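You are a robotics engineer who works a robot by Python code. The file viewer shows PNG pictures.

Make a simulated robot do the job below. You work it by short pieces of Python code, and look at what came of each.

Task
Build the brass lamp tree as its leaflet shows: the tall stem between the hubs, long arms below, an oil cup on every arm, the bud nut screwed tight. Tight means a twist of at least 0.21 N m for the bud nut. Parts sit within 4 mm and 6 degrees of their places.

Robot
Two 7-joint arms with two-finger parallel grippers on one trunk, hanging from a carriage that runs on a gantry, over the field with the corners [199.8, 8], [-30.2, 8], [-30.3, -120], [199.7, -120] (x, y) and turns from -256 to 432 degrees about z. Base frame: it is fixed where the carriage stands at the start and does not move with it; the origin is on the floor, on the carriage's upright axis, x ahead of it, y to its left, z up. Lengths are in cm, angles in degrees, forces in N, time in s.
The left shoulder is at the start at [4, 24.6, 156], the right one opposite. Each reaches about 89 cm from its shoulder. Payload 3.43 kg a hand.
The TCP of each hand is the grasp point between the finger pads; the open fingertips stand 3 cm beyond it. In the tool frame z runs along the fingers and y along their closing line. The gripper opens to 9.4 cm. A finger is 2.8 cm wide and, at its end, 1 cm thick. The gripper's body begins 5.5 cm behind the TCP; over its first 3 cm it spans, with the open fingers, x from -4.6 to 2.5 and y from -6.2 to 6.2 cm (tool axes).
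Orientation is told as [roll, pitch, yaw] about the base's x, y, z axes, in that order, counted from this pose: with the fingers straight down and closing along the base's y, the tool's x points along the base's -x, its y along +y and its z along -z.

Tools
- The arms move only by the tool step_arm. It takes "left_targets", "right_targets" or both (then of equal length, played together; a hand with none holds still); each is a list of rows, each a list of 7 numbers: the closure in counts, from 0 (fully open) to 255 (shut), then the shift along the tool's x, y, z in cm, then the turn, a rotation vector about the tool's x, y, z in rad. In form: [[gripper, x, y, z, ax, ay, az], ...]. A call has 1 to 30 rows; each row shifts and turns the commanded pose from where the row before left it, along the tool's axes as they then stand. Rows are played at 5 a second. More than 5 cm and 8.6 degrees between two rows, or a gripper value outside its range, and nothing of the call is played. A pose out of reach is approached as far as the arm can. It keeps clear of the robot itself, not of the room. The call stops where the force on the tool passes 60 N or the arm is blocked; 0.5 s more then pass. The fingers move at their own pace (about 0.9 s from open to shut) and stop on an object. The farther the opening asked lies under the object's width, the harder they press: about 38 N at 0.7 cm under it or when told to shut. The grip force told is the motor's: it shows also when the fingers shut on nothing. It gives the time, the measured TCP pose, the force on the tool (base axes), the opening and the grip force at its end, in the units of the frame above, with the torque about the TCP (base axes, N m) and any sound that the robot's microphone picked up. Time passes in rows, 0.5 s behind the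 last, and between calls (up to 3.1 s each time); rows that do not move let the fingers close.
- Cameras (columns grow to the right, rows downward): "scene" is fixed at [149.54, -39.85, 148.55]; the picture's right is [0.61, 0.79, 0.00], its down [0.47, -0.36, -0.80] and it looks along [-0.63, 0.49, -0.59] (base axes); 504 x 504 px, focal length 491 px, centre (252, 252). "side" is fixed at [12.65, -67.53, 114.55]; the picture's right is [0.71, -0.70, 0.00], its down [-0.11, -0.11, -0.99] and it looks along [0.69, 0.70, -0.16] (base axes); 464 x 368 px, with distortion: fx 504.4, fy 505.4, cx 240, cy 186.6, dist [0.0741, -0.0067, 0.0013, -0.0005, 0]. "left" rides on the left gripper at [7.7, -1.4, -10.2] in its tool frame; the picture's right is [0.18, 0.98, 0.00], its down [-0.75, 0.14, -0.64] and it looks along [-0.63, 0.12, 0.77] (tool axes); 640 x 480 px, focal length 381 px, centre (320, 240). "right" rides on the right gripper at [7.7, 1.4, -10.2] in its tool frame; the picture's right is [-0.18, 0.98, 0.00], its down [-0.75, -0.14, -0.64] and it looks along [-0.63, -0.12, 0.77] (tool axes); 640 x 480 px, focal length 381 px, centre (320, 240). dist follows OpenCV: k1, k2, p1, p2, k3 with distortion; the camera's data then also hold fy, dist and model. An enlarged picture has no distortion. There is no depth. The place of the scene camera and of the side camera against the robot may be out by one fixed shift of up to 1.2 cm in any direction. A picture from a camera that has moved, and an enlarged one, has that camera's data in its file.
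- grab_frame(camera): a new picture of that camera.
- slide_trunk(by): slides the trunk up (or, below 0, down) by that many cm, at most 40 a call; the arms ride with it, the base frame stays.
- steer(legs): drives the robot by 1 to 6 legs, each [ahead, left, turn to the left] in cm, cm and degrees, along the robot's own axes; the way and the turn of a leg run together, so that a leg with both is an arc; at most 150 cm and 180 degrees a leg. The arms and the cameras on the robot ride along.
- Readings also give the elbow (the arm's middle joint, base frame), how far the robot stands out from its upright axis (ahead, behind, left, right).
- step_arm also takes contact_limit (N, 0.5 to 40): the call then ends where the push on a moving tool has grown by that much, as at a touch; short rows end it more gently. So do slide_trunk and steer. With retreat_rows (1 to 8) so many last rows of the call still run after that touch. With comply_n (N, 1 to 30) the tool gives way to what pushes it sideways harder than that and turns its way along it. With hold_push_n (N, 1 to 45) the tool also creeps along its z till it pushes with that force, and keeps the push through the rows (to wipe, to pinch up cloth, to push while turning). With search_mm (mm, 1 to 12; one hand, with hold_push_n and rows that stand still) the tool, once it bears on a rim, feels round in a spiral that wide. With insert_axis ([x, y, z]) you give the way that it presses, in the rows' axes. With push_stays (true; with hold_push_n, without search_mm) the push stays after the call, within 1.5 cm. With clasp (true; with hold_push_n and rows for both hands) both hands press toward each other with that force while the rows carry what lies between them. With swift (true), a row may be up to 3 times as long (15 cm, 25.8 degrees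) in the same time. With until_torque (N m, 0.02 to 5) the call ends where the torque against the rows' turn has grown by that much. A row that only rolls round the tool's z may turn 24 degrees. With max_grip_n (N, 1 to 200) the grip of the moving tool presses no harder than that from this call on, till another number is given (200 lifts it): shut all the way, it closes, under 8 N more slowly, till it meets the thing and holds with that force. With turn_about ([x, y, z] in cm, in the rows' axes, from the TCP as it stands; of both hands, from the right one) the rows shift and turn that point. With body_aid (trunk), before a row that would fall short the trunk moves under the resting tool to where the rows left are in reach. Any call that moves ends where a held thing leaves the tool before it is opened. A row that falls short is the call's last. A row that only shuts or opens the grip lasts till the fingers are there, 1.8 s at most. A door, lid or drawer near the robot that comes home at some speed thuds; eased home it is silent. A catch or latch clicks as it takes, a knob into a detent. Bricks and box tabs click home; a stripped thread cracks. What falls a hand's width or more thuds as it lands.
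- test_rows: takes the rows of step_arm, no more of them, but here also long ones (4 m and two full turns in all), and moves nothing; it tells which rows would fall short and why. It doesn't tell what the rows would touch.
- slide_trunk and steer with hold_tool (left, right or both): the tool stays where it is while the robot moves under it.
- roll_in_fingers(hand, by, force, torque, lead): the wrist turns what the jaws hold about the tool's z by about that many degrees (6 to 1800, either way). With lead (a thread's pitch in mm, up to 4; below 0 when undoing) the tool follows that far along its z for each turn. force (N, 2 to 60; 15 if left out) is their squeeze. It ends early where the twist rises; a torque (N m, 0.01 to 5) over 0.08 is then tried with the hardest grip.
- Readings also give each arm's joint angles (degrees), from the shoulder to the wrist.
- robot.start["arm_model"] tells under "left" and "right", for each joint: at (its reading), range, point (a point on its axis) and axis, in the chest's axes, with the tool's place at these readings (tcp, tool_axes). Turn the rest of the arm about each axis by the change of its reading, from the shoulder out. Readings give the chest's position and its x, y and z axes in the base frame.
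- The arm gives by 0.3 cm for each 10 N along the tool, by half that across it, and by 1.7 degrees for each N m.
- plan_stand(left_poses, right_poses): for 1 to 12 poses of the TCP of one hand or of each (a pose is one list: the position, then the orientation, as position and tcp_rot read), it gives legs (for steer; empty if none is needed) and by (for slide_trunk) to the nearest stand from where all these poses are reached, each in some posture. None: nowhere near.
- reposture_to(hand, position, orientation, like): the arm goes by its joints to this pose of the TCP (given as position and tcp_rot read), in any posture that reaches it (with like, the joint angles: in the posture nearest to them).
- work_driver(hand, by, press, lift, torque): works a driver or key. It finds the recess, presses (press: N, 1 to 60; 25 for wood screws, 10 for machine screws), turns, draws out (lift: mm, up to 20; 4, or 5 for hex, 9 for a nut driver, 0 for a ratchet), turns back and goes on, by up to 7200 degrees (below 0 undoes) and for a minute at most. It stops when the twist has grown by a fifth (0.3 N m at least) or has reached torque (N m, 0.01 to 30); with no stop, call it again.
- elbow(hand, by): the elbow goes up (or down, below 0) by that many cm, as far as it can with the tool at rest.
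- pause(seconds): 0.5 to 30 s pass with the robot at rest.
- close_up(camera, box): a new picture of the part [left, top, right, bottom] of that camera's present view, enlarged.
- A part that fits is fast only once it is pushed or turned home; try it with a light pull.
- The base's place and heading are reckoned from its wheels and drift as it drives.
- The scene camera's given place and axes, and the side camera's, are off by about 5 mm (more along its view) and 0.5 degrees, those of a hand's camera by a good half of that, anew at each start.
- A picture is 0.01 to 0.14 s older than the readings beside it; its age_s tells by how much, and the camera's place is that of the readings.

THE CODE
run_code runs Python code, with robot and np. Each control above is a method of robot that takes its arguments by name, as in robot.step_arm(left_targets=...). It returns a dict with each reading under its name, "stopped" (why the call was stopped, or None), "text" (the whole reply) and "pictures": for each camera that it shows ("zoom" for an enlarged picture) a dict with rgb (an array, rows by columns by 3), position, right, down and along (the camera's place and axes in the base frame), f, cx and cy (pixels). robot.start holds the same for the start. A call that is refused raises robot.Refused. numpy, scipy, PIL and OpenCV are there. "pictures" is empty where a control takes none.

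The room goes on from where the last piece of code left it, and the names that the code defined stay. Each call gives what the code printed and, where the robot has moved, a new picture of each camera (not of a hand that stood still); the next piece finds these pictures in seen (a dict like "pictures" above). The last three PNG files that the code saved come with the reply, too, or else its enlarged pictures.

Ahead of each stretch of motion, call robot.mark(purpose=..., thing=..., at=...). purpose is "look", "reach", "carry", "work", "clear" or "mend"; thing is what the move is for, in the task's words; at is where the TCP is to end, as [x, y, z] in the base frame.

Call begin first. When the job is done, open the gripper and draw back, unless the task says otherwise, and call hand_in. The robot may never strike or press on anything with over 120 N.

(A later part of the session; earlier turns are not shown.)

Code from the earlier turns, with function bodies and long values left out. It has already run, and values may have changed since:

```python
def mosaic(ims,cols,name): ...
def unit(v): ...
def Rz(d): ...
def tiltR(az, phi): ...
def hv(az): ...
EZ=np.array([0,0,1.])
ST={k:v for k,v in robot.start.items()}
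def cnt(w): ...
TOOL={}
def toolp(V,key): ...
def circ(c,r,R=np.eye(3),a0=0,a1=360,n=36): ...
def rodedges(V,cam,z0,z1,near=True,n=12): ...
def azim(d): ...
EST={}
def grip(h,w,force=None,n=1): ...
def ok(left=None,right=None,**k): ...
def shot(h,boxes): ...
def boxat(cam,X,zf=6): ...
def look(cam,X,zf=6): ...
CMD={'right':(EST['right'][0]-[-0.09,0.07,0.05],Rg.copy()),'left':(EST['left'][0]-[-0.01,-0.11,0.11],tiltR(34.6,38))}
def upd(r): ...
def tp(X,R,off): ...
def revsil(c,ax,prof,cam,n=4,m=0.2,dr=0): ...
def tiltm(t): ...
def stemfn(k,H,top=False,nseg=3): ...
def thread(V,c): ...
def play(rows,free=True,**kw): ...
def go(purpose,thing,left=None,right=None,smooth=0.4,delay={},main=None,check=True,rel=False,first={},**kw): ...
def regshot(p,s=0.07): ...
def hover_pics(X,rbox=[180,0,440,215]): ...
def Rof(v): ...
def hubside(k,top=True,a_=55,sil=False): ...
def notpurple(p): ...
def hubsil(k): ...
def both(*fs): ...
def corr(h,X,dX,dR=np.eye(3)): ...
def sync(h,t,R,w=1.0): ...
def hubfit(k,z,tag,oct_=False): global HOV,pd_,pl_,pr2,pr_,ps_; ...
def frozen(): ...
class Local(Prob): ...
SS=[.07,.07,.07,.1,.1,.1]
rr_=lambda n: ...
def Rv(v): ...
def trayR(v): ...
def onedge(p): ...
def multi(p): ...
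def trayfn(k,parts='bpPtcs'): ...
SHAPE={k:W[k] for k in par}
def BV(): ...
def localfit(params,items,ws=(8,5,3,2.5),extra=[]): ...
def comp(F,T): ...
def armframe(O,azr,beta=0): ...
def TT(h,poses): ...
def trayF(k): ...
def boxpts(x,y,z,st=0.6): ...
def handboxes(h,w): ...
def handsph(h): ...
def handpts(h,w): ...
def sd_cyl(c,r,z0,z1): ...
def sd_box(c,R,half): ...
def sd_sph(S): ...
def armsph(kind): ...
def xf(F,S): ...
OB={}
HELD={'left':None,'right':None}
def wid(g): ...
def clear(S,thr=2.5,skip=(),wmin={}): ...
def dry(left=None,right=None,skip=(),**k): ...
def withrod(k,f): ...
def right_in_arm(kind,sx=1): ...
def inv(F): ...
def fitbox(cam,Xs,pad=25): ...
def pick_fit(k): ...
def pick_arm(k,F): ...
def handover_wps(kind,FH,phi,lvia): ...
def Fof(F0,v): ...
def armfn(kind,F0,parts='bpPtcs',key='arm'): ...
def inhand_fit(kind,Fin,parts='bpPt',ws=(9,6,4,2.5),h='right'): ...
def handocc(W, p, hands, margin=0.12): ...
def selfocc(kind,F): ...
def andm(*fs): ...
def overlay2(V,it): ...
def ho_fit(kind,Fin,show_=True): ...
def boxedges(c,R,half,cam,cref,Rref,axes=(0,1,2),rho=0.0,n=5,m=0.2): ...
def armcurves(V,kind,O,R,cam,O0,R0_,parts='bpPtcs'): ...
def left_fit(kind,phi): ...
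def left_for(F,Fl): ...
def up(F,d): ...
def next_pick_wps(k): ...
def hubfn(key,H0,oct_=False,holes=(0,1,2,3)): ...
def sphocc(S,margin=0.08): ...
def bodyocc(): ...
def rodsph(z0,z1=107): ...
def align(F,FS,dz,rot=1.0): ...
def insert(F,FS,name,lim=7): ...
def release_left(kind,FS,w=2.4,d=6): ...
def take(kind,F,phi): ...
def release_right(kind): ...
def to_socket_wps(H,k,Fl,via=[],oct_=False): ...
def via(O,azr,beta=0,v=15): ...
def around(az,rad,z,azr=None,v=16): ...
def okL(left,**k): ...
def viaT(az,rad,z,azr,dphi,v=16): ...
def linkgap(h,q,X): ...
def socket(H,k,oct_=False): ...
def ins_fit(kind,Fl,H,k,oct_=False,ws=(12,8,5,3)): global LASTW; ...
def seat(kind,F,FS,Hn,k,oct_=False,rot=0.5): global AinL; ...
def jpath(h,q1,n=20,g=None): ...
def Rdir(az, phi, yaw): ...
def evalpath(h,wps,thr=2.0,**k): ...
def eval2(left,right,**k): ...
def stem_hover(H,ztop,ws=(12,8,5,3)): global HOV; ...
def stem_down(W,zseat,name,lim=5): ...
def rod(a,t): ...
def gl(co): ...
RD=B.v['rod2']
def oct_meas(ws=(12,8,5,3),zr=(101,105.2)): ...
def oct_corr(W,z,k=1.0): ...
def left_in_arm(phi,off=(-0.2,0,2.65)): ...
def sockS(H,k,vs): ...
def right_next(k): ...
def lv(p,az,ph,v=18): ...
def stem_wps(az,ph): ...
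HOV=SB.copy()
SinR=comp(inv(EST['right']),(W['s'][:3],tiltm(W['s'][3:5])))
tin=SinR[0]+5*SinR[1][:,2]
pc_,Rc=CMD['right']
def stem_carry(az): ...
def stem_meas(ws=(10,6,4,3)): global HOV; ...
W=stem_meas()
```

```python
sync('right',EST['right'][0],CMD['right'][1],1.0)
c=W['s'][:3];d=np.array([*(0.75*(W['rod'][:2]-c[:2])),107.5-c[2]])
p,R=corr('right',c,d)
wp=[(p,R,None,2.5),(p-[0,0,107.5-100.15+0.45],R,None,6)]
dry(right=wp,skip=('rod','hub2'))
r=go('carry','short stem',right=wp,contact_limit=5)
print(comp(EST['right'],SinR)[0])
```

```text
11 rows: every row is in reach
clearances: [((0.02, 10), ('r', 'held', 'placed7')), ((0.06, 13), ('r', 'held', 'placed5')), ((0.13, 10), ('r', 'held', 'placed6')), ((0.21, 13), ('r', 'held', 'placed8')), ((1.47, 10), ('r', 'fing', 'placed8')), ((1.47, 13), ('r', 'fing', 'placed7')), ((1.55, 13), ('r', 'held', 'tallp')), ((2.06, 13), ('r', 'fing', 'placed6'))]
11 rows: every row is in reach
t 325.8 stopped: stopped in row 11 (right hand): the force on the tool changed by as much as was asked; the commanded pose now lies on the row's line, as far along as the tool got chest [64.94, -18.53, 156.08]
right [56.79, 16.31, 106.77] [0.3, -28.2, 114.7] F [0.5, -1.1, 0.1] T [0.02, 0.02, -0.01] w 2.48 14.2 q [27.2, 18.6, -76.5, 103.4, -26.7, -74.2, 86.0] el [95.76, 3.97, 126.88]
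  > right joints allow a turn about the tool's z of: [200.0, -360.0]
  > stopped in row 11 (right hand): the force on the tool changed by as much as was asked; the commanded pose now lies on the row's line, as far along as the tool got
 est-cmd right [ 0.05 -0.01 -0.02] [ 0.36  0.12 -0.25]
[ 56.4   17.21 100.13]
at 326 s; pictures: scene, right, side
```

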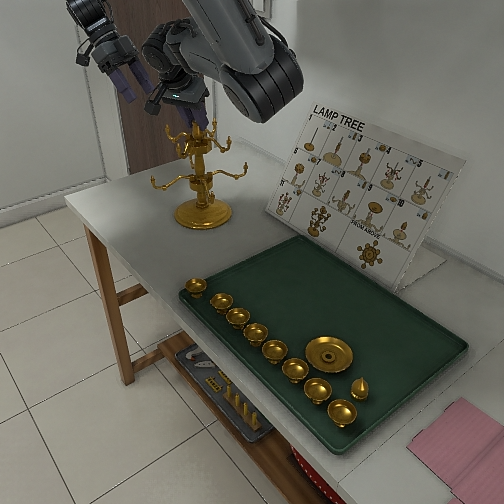

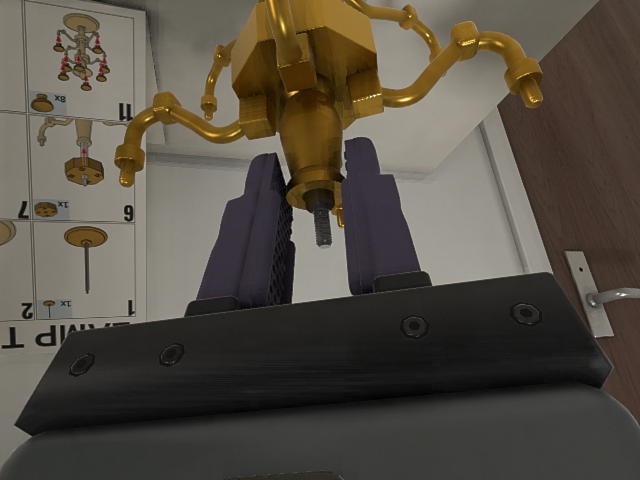

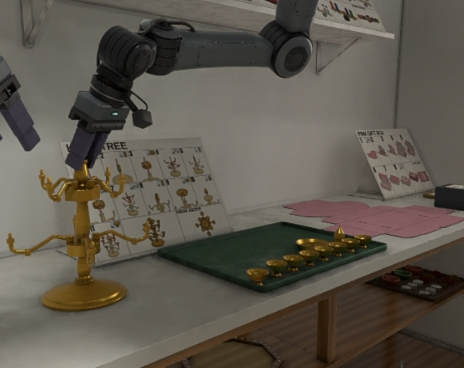

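```python
HELD['right']=None;OB['stem2p']=sd_cyl(RD[:2],1.3,100.1,105.15)
pc_,Rc=CMD['right']
r=go('clear','short stem',right=[(pc_-6*Rc[:,2],None,None,10)],first={'right':4.2})
DV=BV()['dish'];print(DV)
offD=np.array([0.4,0,2.25]);Rg=tiltR(110,25);pg=tp([DV[0],DV[1],81.75],Rg,offD)
wps=[(np.array([72,9,112.]),tiltR(112,26),cnt(6),20),(pg-11*Rg[:,2],Rg,0,22),(pg-3.5*Rg[:,2],Rg,None,8)]
dry(right=wps,smooth=0.6)
dry(right=wps+[(pg,Rg,None,5)],smooth=0.6)
p2=look('scene',[RD[0],RD[1],103],6);p3=look('side',[RD[0],RD[1],103],6)
```

```text
6 rows: every row is in reach
t 327.8 stopped: None chest [64.94, -18.53, 156.09]
right [57.95, 13.61, 111.97] [0.4, -28.2, 114.8] F [-0.2, -0.4, 0.3] T [0.01, -0.02, -0.02] w 4.18 0.0 q [17.6, 18.6, -65.7, 114.7, -33.0, -84.2, 82.1] el [96.07, -0.35, 124.91]
  > right joints allow a turn about the tool's z of: [190.0, -300.0]
 est-cmd right [-0.03 -0.12 -0.05] [ 0.38  0.19 -0.17]
[111.86   6.97  81.17]
22 rows: every row is in reach
clearances: [((1.25, 20), ('r', 'fing', 'bud')), ((1.79, 24), ('r', 'fing', 'cup4')), ((2.17, 21), ('r', 'fing', 'dish'))]
26 rows: every row is in reach
clearances: [((0.32, 28), ('r', 'fing', 'table')), ((0.49, 28), ('r', 'fing', 'dish')), ((0.83, 26), ('r', 'fing', 'bud')), ((1.43, 27), ('r', 'fing', 'cup4'))]
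at 328 s; pictures: scene, right, side, 1123_zoom.png, 1124_zoom.png
```

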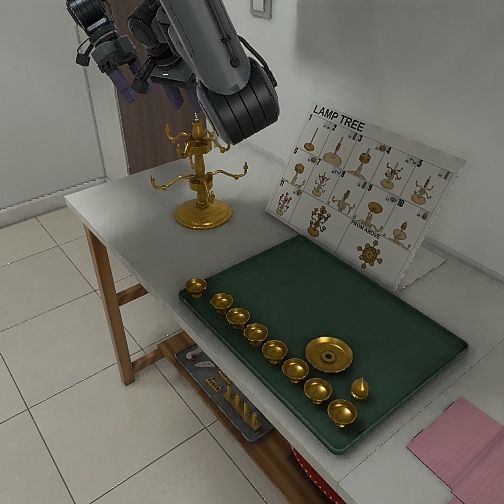

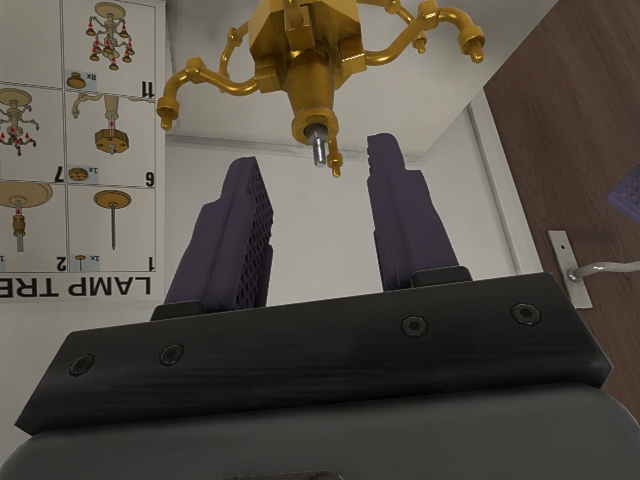

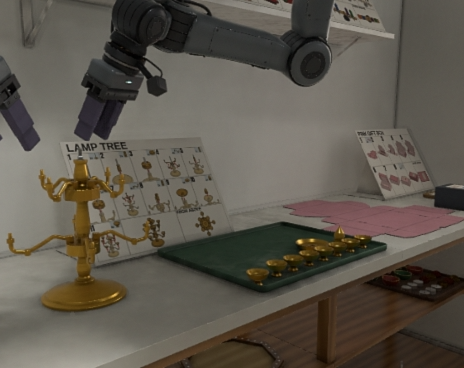

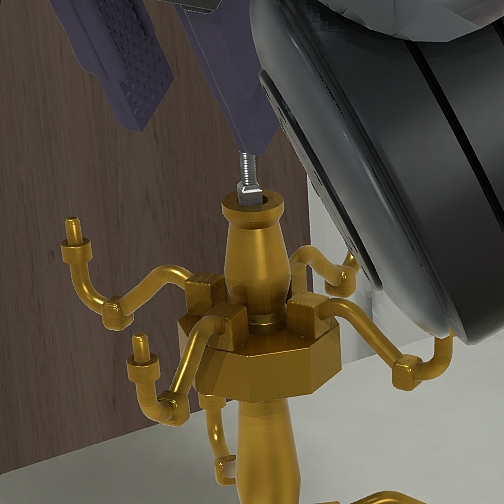

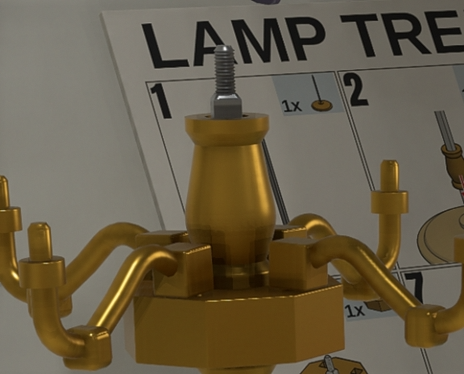

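```python
Rg=tiltR(115,25);pg=tp([DV[0],DV[1],81.75],Rg,offD);ad=unit(-Rg[:,2]+2*EZ)
wps=[(np.array([72,10,112.]),tiltR(115,26),cnt(6),20),(pg+11*ad,Rg,0,22),(pg+3.2*ad,Rg,None,7)]
dry(right=wps+[(pg,Rg,None,5)],smooth=0.6)
r=go('reach','dish',right=wps,smooth=0.6)
p1,=shot('right',[[170,20,490,260]]);p2=look('scene',DV,6);p3=look('side',DV,6)
mosaic([p1['rgb'],p2['rgb'],p3['rgb']],3,'a.png')
```

```text
26 rows: every row is in reach
clearances: [((0.32, 28), ('r', 'fing', 'table')), ((0.49, 28), ('r', 'fing', 'dish')), ((1.07, 25), ('r', 'fing', 'cup4')), ((1.2, 25), ('r', 'fing', 'bud'))]
23 rows: every row is in reach
t 332.8 stopped: None chest [64.93, -18.42, 155.84]
right [112.14, 5.85, 86.91] [0.2, -25.3, 114.7] F [-0.4, 0.3, -0.1] T [-0.01, 0.02, 0.01] w 9.26 0.1 q [12.5, 65.7, -98.1, 74.7, 19.0, -0.8, 72.0] el [118.4, -7.0, 139.56]
  > right joints allow a turn about the tool's z of: [110.0, -260.0]
 est-cmd right [-0.18 -0.2  -0.24] [ 0.26  0.27 -0.24]
at 333 s; pictures: scene, right, side, a.png
```

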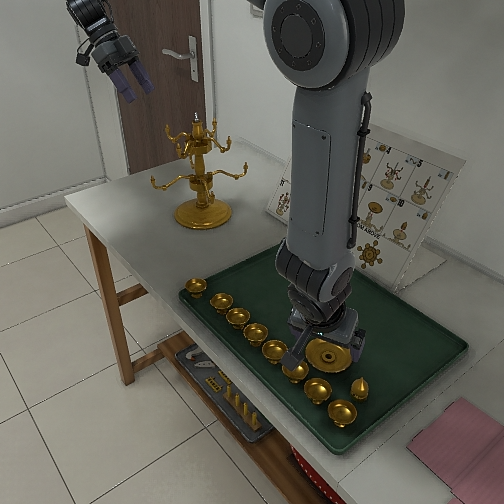

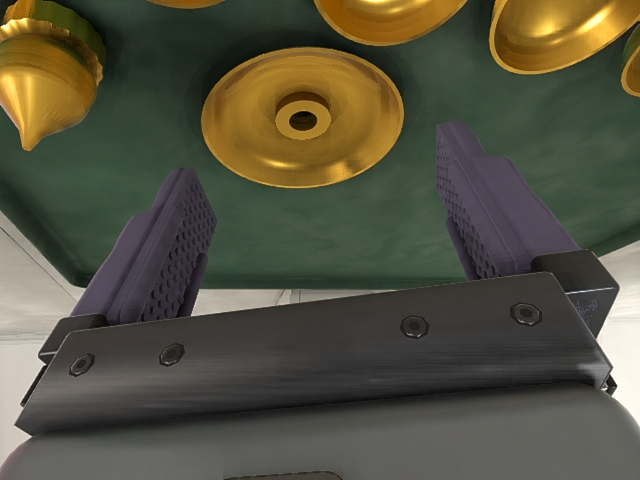

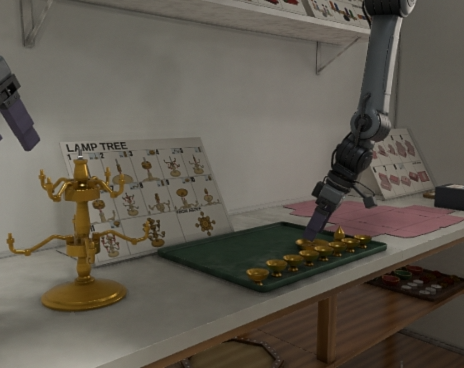

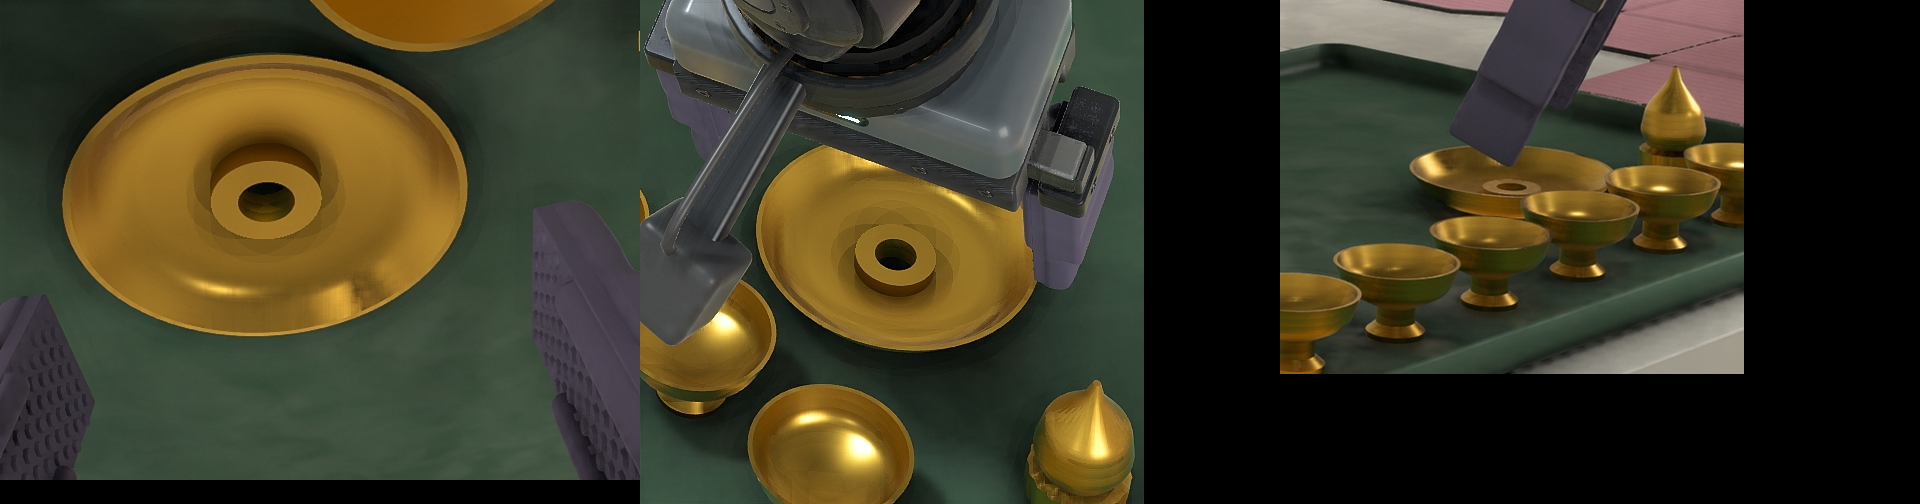

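```python
def dishfn(key,parts='rbh'):
    def f(V,c):
        v=V[key];R=tiltm(v[3:5]);h1,rb,rh,h2,rr=V['dishd'];cs=[]
        if 'r' in parts: cs.append(circ(v[:3]+h2*R[:,2],rr,R,n=72))
        if 'b' in parts: cs.append(circ(v[:3]+h1*R[:,2],rb,R,n=24))
        if 'h' in parts: cs.append(circ(v[:3]+h1*R[:,2],rh,R,n=16))
        return cs
    return f
kr=p1['key'];oc=andm(handocc(None,None,[('right',TOOL[kr],ST['right_grip_width'])],0.25),bodyocc())
cam_=sphocc(xf(TOOL[kr],handsph('right')))
its=[(p1,dishfn('d'),oc),(p2,dishfn('d'),andm(oc,cam_)),(p3,dishfn('d','r'),andm(oc,lambda uv,X,t:(X[:,1]>7.5)|(X[:,0]<109)))]
W=localfit({kr:(np.zeros(6),SS),'d':([DV[0],DV[1],80.33,0,0],[.3,.3,.02,.1,.1]),'dishd':([0.8,1.2,0.6,1.5,4.25],[.2,.1,.1,.2,.2])},its,ws=(12,8,5,3,2.5))
mosaic([overlay2(W,it) for it in its],3,'a.png');EST['right']=toolp(W,kr);SHAPE['dishd']=W['dishd'].copy();DB=W['d'].copy()
pg=tp(DB[:3]+[0,0,W['dishd'][3]-0.05],Rg,offD);print(pg,EST['right'][0]-CMD['right'][0])
OB['dish']=sd_cyl(DB[:2],W['dishd'][4],80,DB[2]+W['dishd'][3])
dry(right=[(pg,Rg,None,4)],rel=True)
```

```text
edges n/rms px: [(112, 0.25), (65, 0.18), (35, 0.81)]
  R118 [-0.06  0.01 -0.15 -0.06 -0.01  0.  ] [0.01 0.03 0.03 0.09 0.09 0.1 ]
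  d [111.88   7.02  80.33  -0.05   0.  ] [0.01 0.01 0.02 0.08 0.08]
  dishd [0.8  1.2  0.61 1.49 4.2 ] [0.02 0.01 0.01 0.02 0.01]
[112.13   6.49  83.98] [-0.24 -0.2  -0.4 ]
6 rows: every row is in reach
clearances: [((0.33, 5), ('r', 'fing', 'table')), ((0.44, 3), ('r', 'fing', 'dish')), ((1.13, 5), ('r', 'fing', 'cup4')), ((1.23, 5), ('r', 'fing', 'bud'))]
at 333 s; pictures: scene, side, a.png
```

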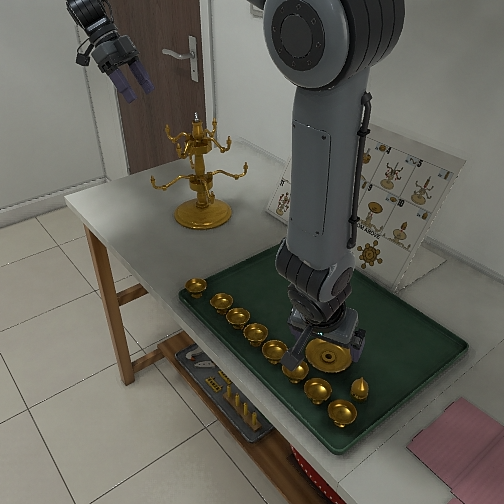

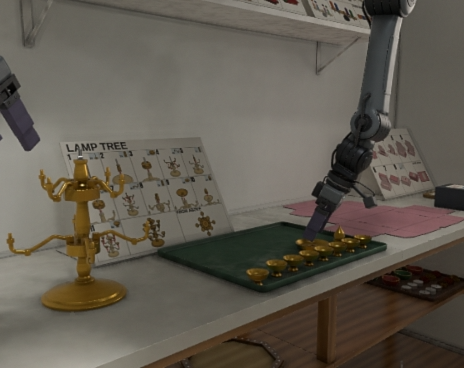

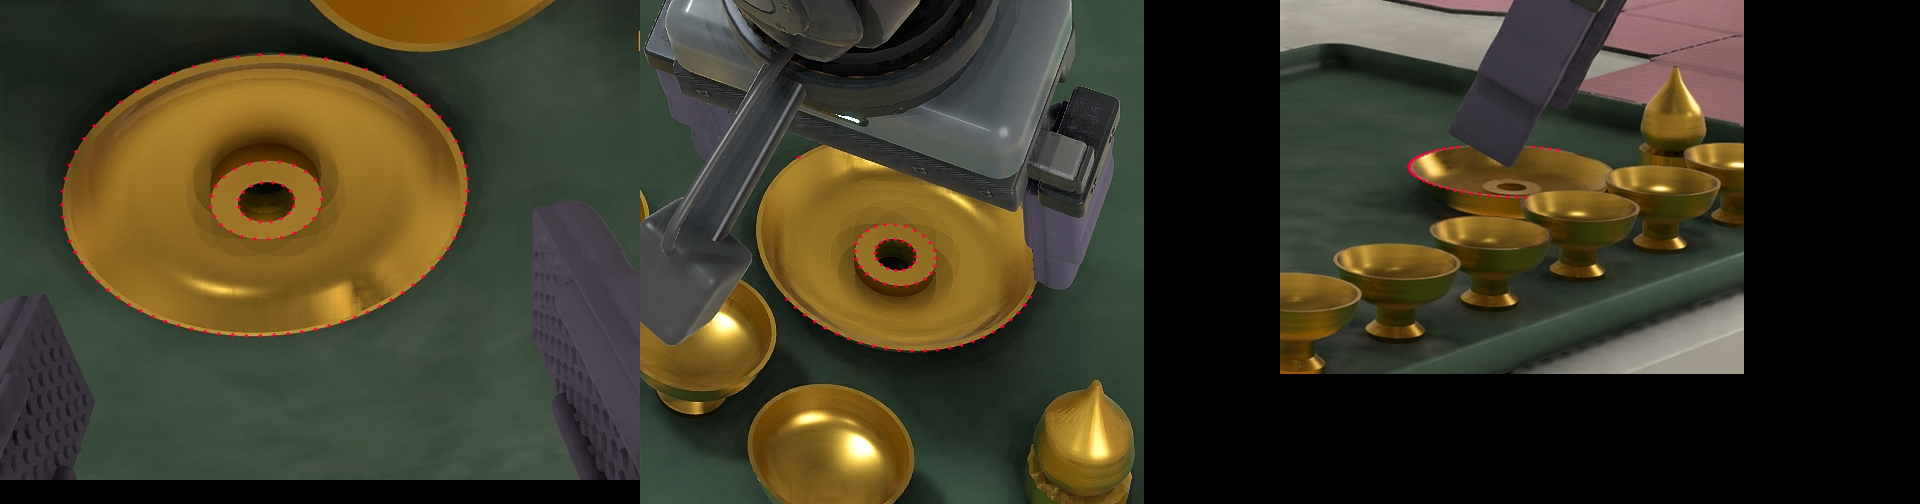

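```python
sync('right',EST['right'][0],CMD['right'][1],1.0)
r=go('reach','dish',right=[(pg,Rg,None,4)],rel=True,contact_limit=4)
def dish_tray():
    p1,=shot('right',[[140,40,500,310]]);p2=look('scene',DV,6);kr=p1['key']
    oc=andm(handocc(None,None,[('right',TOOL[kr],ST['right_grip_width'])],0.25),bodyocc(),sphocc(xf(TOOL[kr],handsph('right')[:0]) if 0 else np.array([[0,0,0,0.01]])))
    its=[(p1,dishfn('d'),oc),(p2,dishfn('d'),andm(oc,sphocc(xf(TOOL[kr],handsph('right')))))]
    W=localfit({kr:(np.zeros(6),SS),'d':(DB,[.1,.1,.02,.3,.3])},its,ws=(12,8,5,3,2.5))
    mosaic([overlay2(W,it) for it in its],2,'a.png');EST['right']=toolp(W,kr)
    D=comp(inv(EST['right']),(W['d'][:3],tiltm(W['d'][3:5])));print('rim centre in tool',D[0]+1.49*D[1][:,2]);return D
DinR=dish_tray()
```

```text
6 rows: every row is in reach
t 334.7 stopped: None chest [64.94, -18.42, 155.84]
right [112.2, 6.38, 84.16] [0.2, -25.2, 114.7] F [-0.2, 0.1, 0.0] T [-0.01, -0.03, 0.0] w 9.26 0.0 q [11.6, 60.4, -97.1, 66.4, 18.7, 1.9, 73.1] el [116.56, -6.72, 136.84]
  > right joints allow a turn about the tool's z of: [360.0, -270.0]
 est-cmd right [ 0.05 -0.1   0.13] [ 0.31  0.5  -0.47]
edges n/rms px: [(111, 0.29), (47, 0.14)]
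  R119 [-0.    0.07 -0.05 -0.   -0.01 -0.  ] [0.02 0.02 0.02 0.09 0.09 0.1 ]
  d [111.88   7.02  80.34  -0.     0.06] [0.01 0.02 0.02 0.15 0.15]
rim centre in tool [0.36 0.03 2.29]
at 335 s; pictures: scene, right, side, a.png
```

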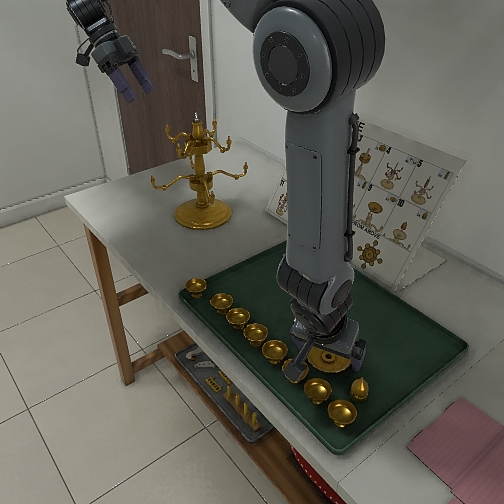

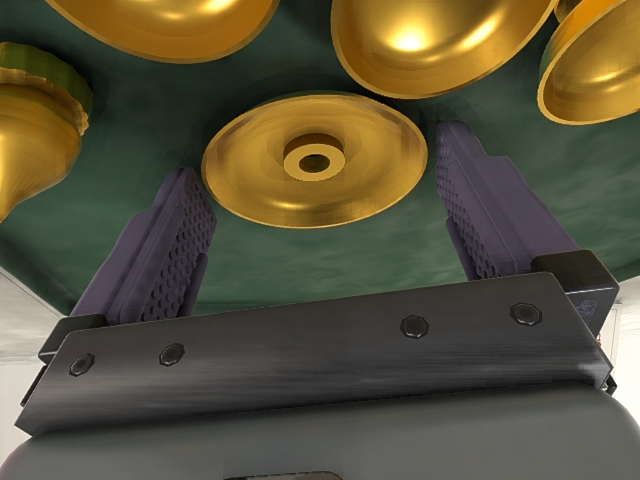

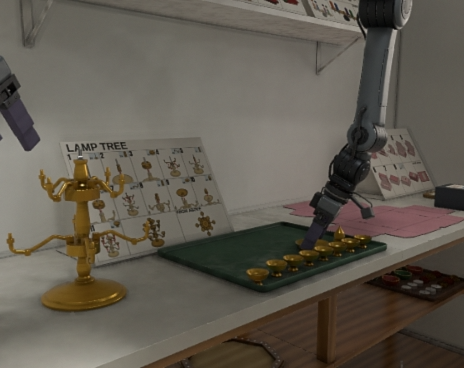

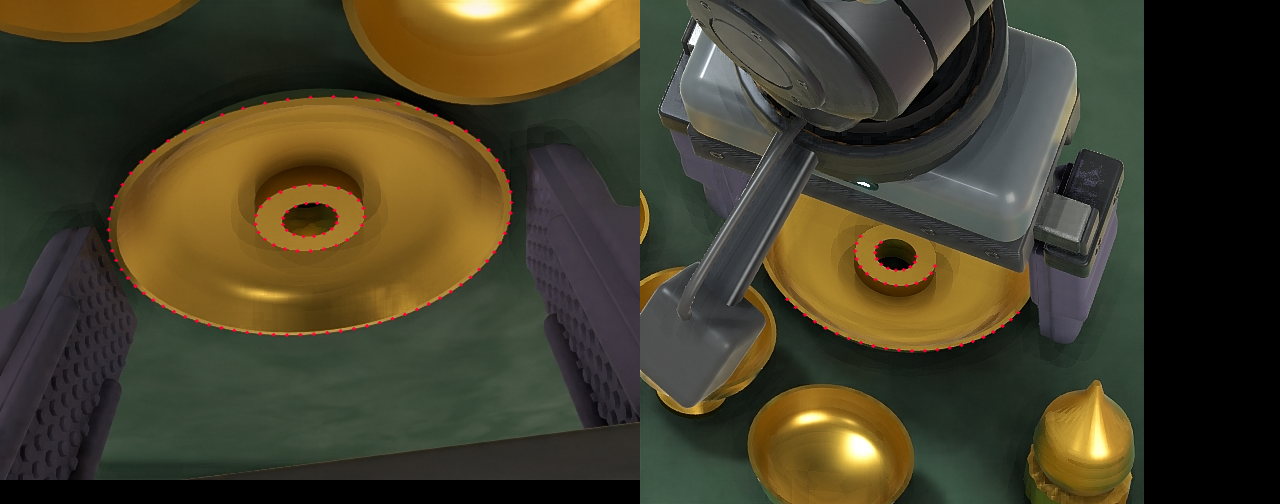

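```python
r=grip('right',None,20)
DinR=dish_tray();OB.pop('dish')
HELD['right']=xf(DinR,np.array([[*(4.0*hv(a))[:2],1.3,0.25] for a in range(0,360,20)]+[[*(2.6*hv(a))[:2],0.3,0.3] for a in range(0,360,30)]+[[0,0,0.3,0.3]]))
pc_,Rc=CMD['right']
def dish_carry(az):
    Fs=(np.array([RD[0],RD[1],108.2]),Rz(az-115));ph,Rh=comp(Fs,inv(DinR))
    return [(pc_+[0,0.1,1.5],Rc,None,6),(pc_+[-1,1,8],Rc,None,14),(np.array([76,15,112.5]),tiltR((az+115)/2,25),None,24),(ph+[2.5,0,1.0],Rh,None,16),(ph,Rh,None,6)]
for az in(115,130):
    w_=dish_carry(az);print(az,ok(right=w_,smooth=0.6),TT('right',[w[:2] for w in w_]+[(w_[-1][0]-[0,0,3.3],w_[-1][1])]))
dry(right=dish_carry(115),smooth=0.6)
```

```text
t 335.8 stopped: None chest [64.93, -18.42, 155.84]
right [112.19, 6.37, 84.15] [0.0, -24.9, 114.8] F [0.0, 0.4, 0.3] T [-0.02, 0.01, -0.01] w 8.38 17.0 q [11.8, 60.5, -97.1, 66.7, 18.3, 1.6, 73.1] el [116.81, -6.56, 136.74]
  > right joints allow a turn about the tool's z of: [360.0, -270.0]
 est-cmd right [ 0.08 -0.11  0.14] [ 0.11  0.2  -0.45]
edges n/rms px: [(95, 0.3), (44, 0.15)]
  R120 [-0.04  0.08 -0.06 -0.03 -0.    0.  ] [0.02 0.03 0.03 0.09 0.09 0.1 ]
  d [111.9    7.03  80.34   0.16  -0.04] [0.01 0.02 0.02 0.15 0.15]
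rim centre in tool [0.36 0.01 2.29]
115 every row is in reach every row is in reach
130 every row is in reach every row is in reach
23 rows: every row is in reach
clearances: [((-0.04, 0), ('r', 'held', 'table')), ((0.36, 0), ('r', 'fing', 'table')), ((0.95, 22), ('r', 'held', 'rod')), ((1.25, 0), ('r', 'held', 'cup5')), ((1.44, 0), ('r', 'fing', 'bud')), ((1.45, 0), ('r', 'fing', 'cup4'))]
at 336 s; pictures: scene, right, side, a.png
```

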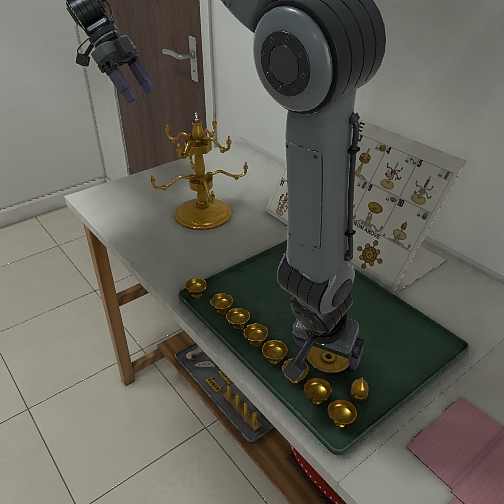

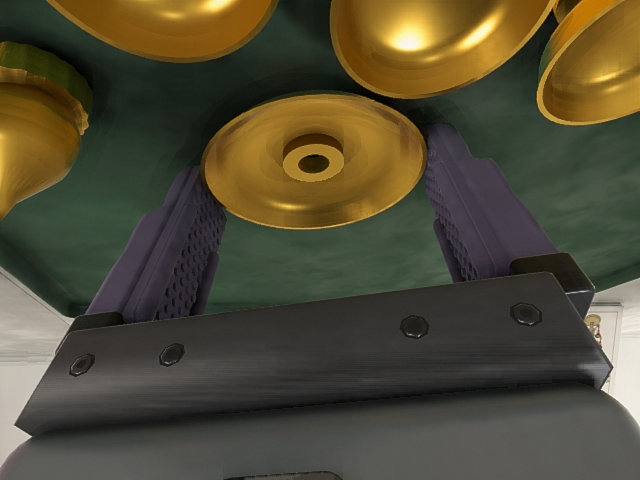

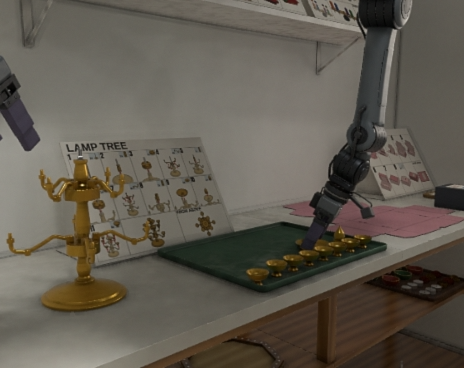

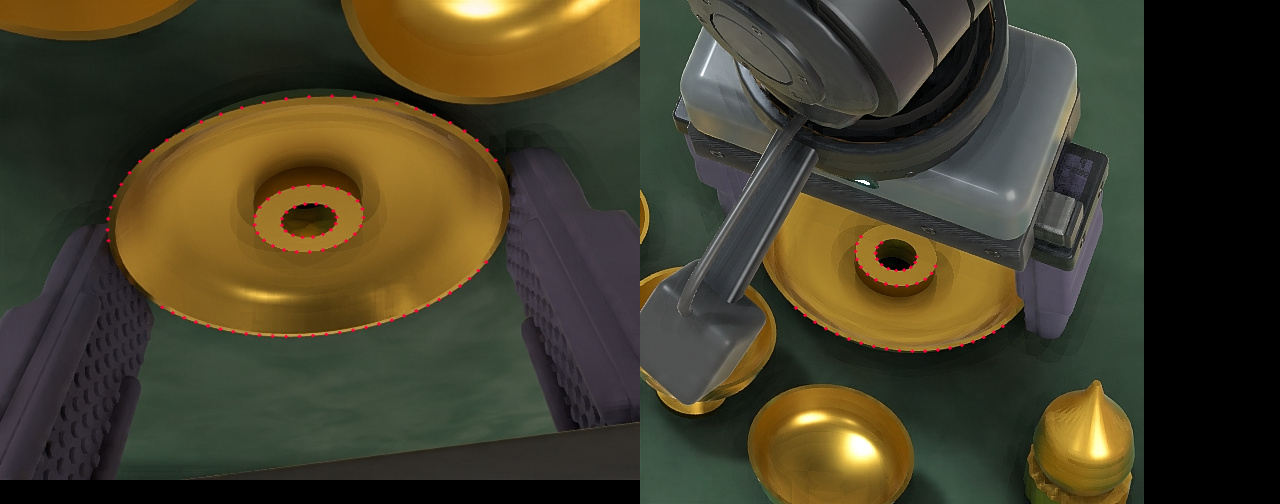

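```python
r=go('carry','dish',right=dish_carry(130),smooth=0.6)
def dish_meas(ws=(10,6,4,3)):
    D0=comp(EST['right'],DinR)[0]
    p1,=shot('right',[[150,0,480,248]]);p2,=shot('left',[fitbox('left',[[*RD[:2],103],[*RD[:2],110.5],D0+4.5*hv(115)+[0,0,1.5],D0+4.5*hv(295)+[0,0,1.5]],10)]);p3=look('side',D0-[0,0,0.5],6);p4=look('scene',D0-[0,0,0.5],6);kr,kl=p1['key'],p2['key']
    oc=andm(handocc(None,None,[('left',TOOL[kl],ST['left_grip_width']),('right',TOOL[kr],ST['right_grip_width'])],0.2),bodyocc())
    def stemtop(V,c):
        a=azim(c-D0);cc=np.array([*V['rod'][:2],105.15]);return []
    r2=lambda V,c:thread(V,c)+rodedges(V,c,105.25,105.55,False,3)
    its=[(p1,dishfn('d'),oc),(p2,both(dishfn('d','r'),r2),oc),(p3,both(dishfn('d','r'),r2),oc),(p4,dishfn('d','r'),oc)]
    def held(V):
        t,R=toolp(V,kr);top=V['d'][:3]+1.49*tiltm(V['d'][3:5])[:,2];return (R.T@(top-t)-(DinR[0]+1.49*DinR[1][:,2]))/np.array([0.1,0.04,0.1])
    W=localfit({kr:(np.zeros(6),SS),kl:(np.zeros(6),SS),'d':([*D0,0,0],[1,1,1,3,3]),'rod':(RD,[.03,.03,.3])},its,ws=ws,extra=[('held',held)])
    mosaic([overlay2(W,it) for it in its],2,'a.png');EST['right']=toolp(W,kr)
    print('bottom offset',W['d'][:2]-W['rod'][:2],'z',W['d'][2],'est-cmd',EST['right'][0]-CMD['right'][0]);return W
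W=dish_meas()
```

```text
23 rows: every row is in reach
t 340.8 stopped: None chest [64.93, -18.42, 155.82]
right [56.93, 16.66, 112.35] [0.2, -25.1, 129.2] F [-0.4, 0.2, -1.0] T [-0.03, -0.02, 0.0] w 8.38 17.8 q [46.7, 16.0, -80.9, 106.8, -71.7, -58.9, 124.7] el [93.46, 12.33, 133.34]
  > right joints allow a turn about the tool's z of: [230.0, -340.0]
 est-cmd right [0.24 0.04 0.38] [ 0.29  0.35 -0.51]
edges n/rms px: [(98, 0.82), (49, 1.06), (46, 0.96), (49, 1.24)]
  R121 [-0.01  0.12 -0.02 -0.01 -0.   -0.  ] [0.02 0.02 0.02 0.09 0.09 0.1 ]
  L121 [-0.06 -0.12 -0.01  0.06 -0.12 -0.05] [0.05 0.04 0.03 0.08 0.08 0.09]
  d [ 56.53  17.31 108.54   0.05   0.17] [0.02 0.02 0.01 0.08 0.08]
  rod [ 56.33  17.13 -20.23] [0.01 0.02 0.3 ]
bottom offset [0.2  0.18] z 108.54212866526169 est-cmd [0.23 0.17 0.37]
at 341 s; pictures: scene, right, side, a.png
```

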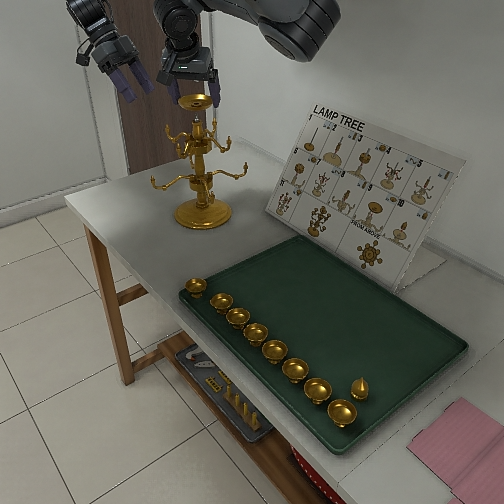

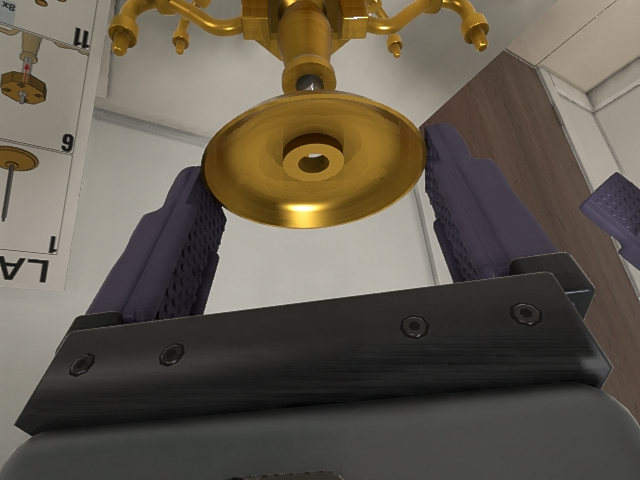

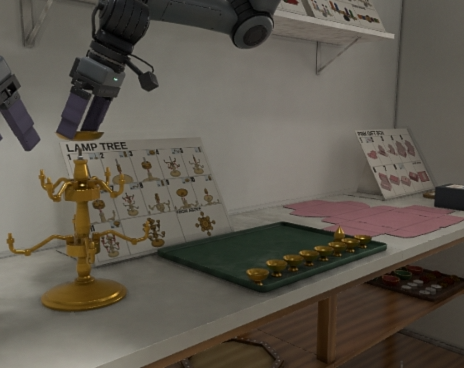

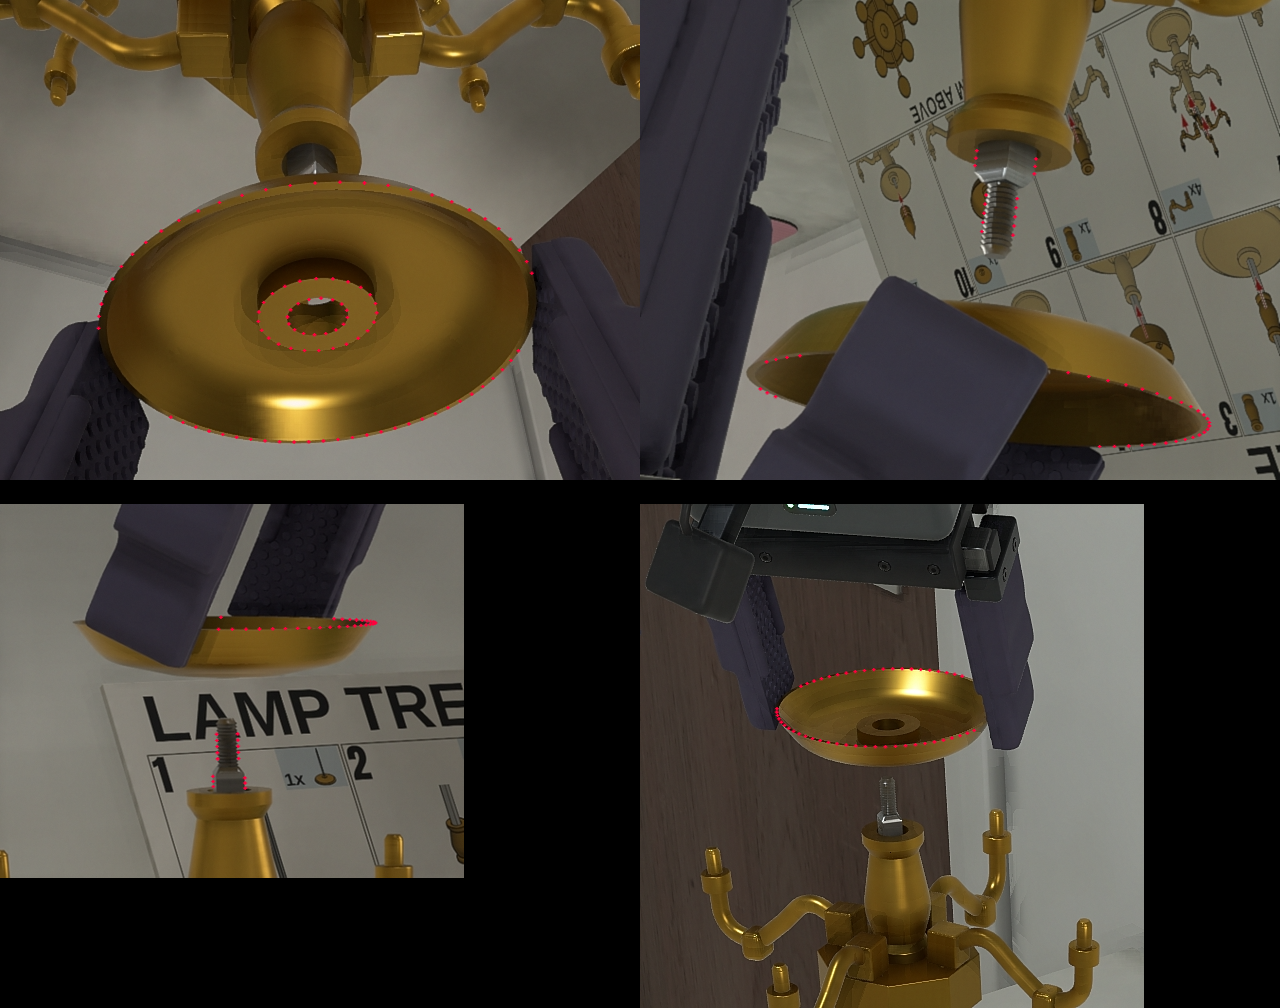

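```python
sync('right',EST['right'][0],CMD['right'][1],1.0)
c=W['d'][:3];d=np.array([*(0.9*(W['rod'][:2]-c[:2])),107.5-c[2]])
p,R=corr('right',c,d)
r=go('carry','dish',right=[(p,R,None,2.5),(p-[0,0,107.5-105.15+0.35],R,None,2.5)],contact_limit=4)
print(comp(EST['right'],DinR)[0])
p1,=shot('right',[[170,50,460,268]]);p3=look('side',[*RD[:2],105.5],6);p2,=shot('left',[fitbox('left',[[*RD[:2],101],[*RD[:2],110]],30)]);p4=look('scene',[*RD[:2],105.5],6)
mosaic([p1['rgb'],p2['rgb'],p3['rgb'],p4['rgb']],2,'a.png')
```

```text
10 rows: every row is in reach
t 343.4 stopped: stopped in row 10 (right hand): the force on the tool changed by as much as was asked; the commanded pose now lies on the row's line, as far along as the tool got chest [64.97, -18.34, 155.93]
right [56.74, 16.56, 108.87] [0.2, -25.1, 129.2] F [-0.9, -0.9, 0.4] T [-0.01, 0.02, 0.0] w 8.38 17.9 q [46.4, 17.4, -86.3, 103.5, -58.2, -58.4, 115.1] el [94.14, 12.41, 133.02]
  > right joints allow a turn about the tool's z of: [220.0, -340.0]
  > stopped in row 10 (right hand): the force on the tool changed by as much as was asked; the commanded pose now lies on the row's line, as far along as the tool got
 est-cmd right [0.01 0.01 0.  ] [ 0.31  0.35 -0.55]
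[ 56.35  17.16 105.14]
at 343 s; pictures: scene, right, side, a.png
```

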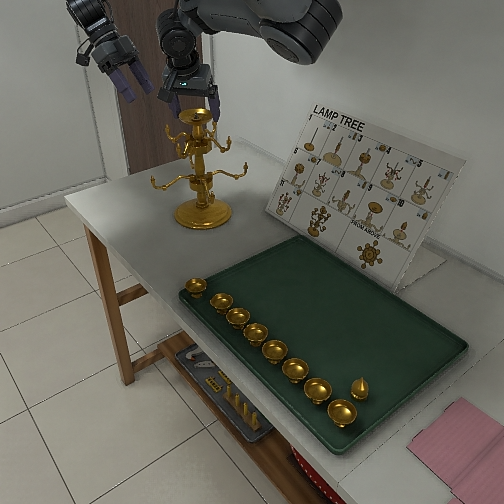

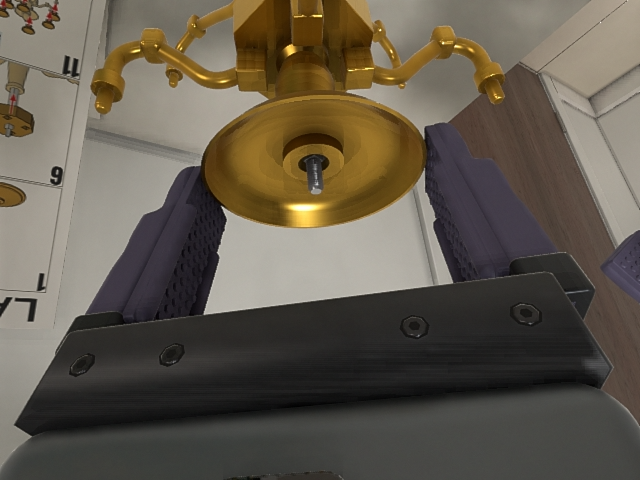

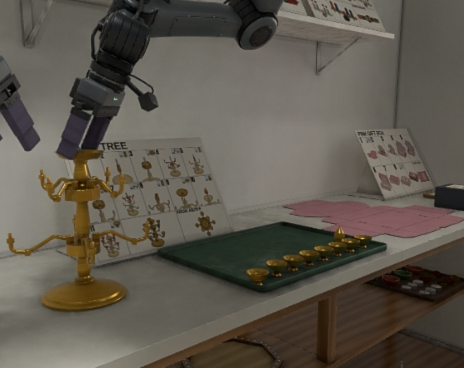

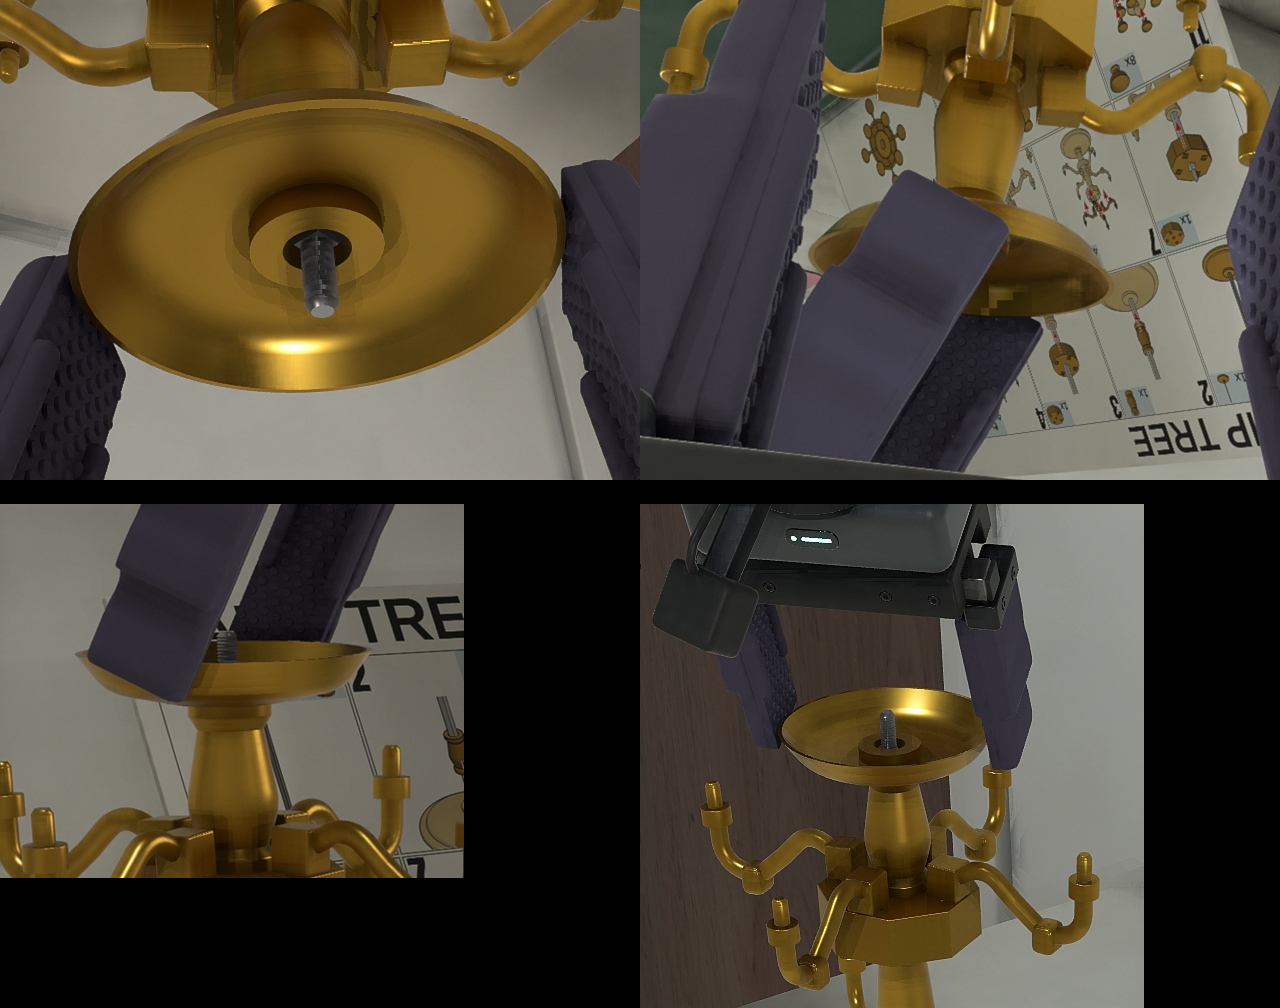

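```python
HELD['right']=None;OB['dishp']=sd_cyl(RD[:2],4.2,105.15,106.65)
pc_,Rc=CMD['right']
r=go('clear','dish',right=[(pc_+[0,0,2],None,None,5),(pc_+[1,-1,4.5],None,None,10)],first={'right':9.4})
BU=BV()['bud'];print(BU)
def bud_wps(az):
    Rg=tiltR(az,0);pg=np.array([BU[0],BU[1],80.33+3.35])
    return [(np.array([74,10,112.]),tiltR(160,18),cnt(6),20),(np.array([100,7,102.]),tiltR((az+160)/2,8),cnt(4.6),22),(pg+[0,0,10],Rg,None,20),(pg+[0,0,3.5],Rg,None,7)],pg,Rg
for az in(270,):
    wps,pg,Rg=bud_wps(az)
    dry(right=wps+[(pg,Rg,None,5)],smooth=0.6)
    for az2 in(270,300):
        hov=(np.array([RD[0],RD[1],111.6]),tiltR(az2,0))
        print(az2,TT('right',[w[:2] for w in wps]+[(pg,Rg),(pg+[0,0,8],Rg),(np.array([98,10,103.]),Rg),(np.array([76,15,112.]),Rg),hov]+[(hov[0]-[0,0,1.2],tiltR(az2-a,0)) for a in(0,90,180,270,330)]))
```

```text
7 rows: every row is in reach
t 345.7 stopped: None chest [64.97, -18.34, 155.91]
right [57.72, 15.48, 113.38] [0.1, -25.3, 129.1] F [-0.1, 0.1, -0.5] T [-0.01, 0.0, 0.01] w 9.38 0.0 q [49.7, 16.4, -83.7, 110.5, -75.6, -58.1, 132.5] el [93.76, 13.19, 134.44]
  > right joints allow a turn about the tool's z of: [50.0, -350.0]
 est-cmd right [-0.05 -0.11  0.05] [ 0.43  0.32 -0.55]
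[120.65   5.19  85.15]
29 rows: every row is in reach
clearances: [((0.35, 31), ('r', 'fing', 'table')), ((0.74, 24), ('r', 'fing', 'bud')), ((2.25, 25), ('r', 'fing', 'cup6')), ((2.3, 26), ('r', 'fing', 'cup7'))]
270 right hand would fall short: row 12, 13, 14 (row 12: joint 5, 7 at its end (1 is at the shoulder); short by 0.1 cm and 4.0 degrees
300 right hand would fall short: row 13, 14 (row 13: joint 5, 7 at its end (1 is at the shoulder); short by 0.1 cm and 64.0 degrees; a
at 346 s; pictures: scene, right, side
```

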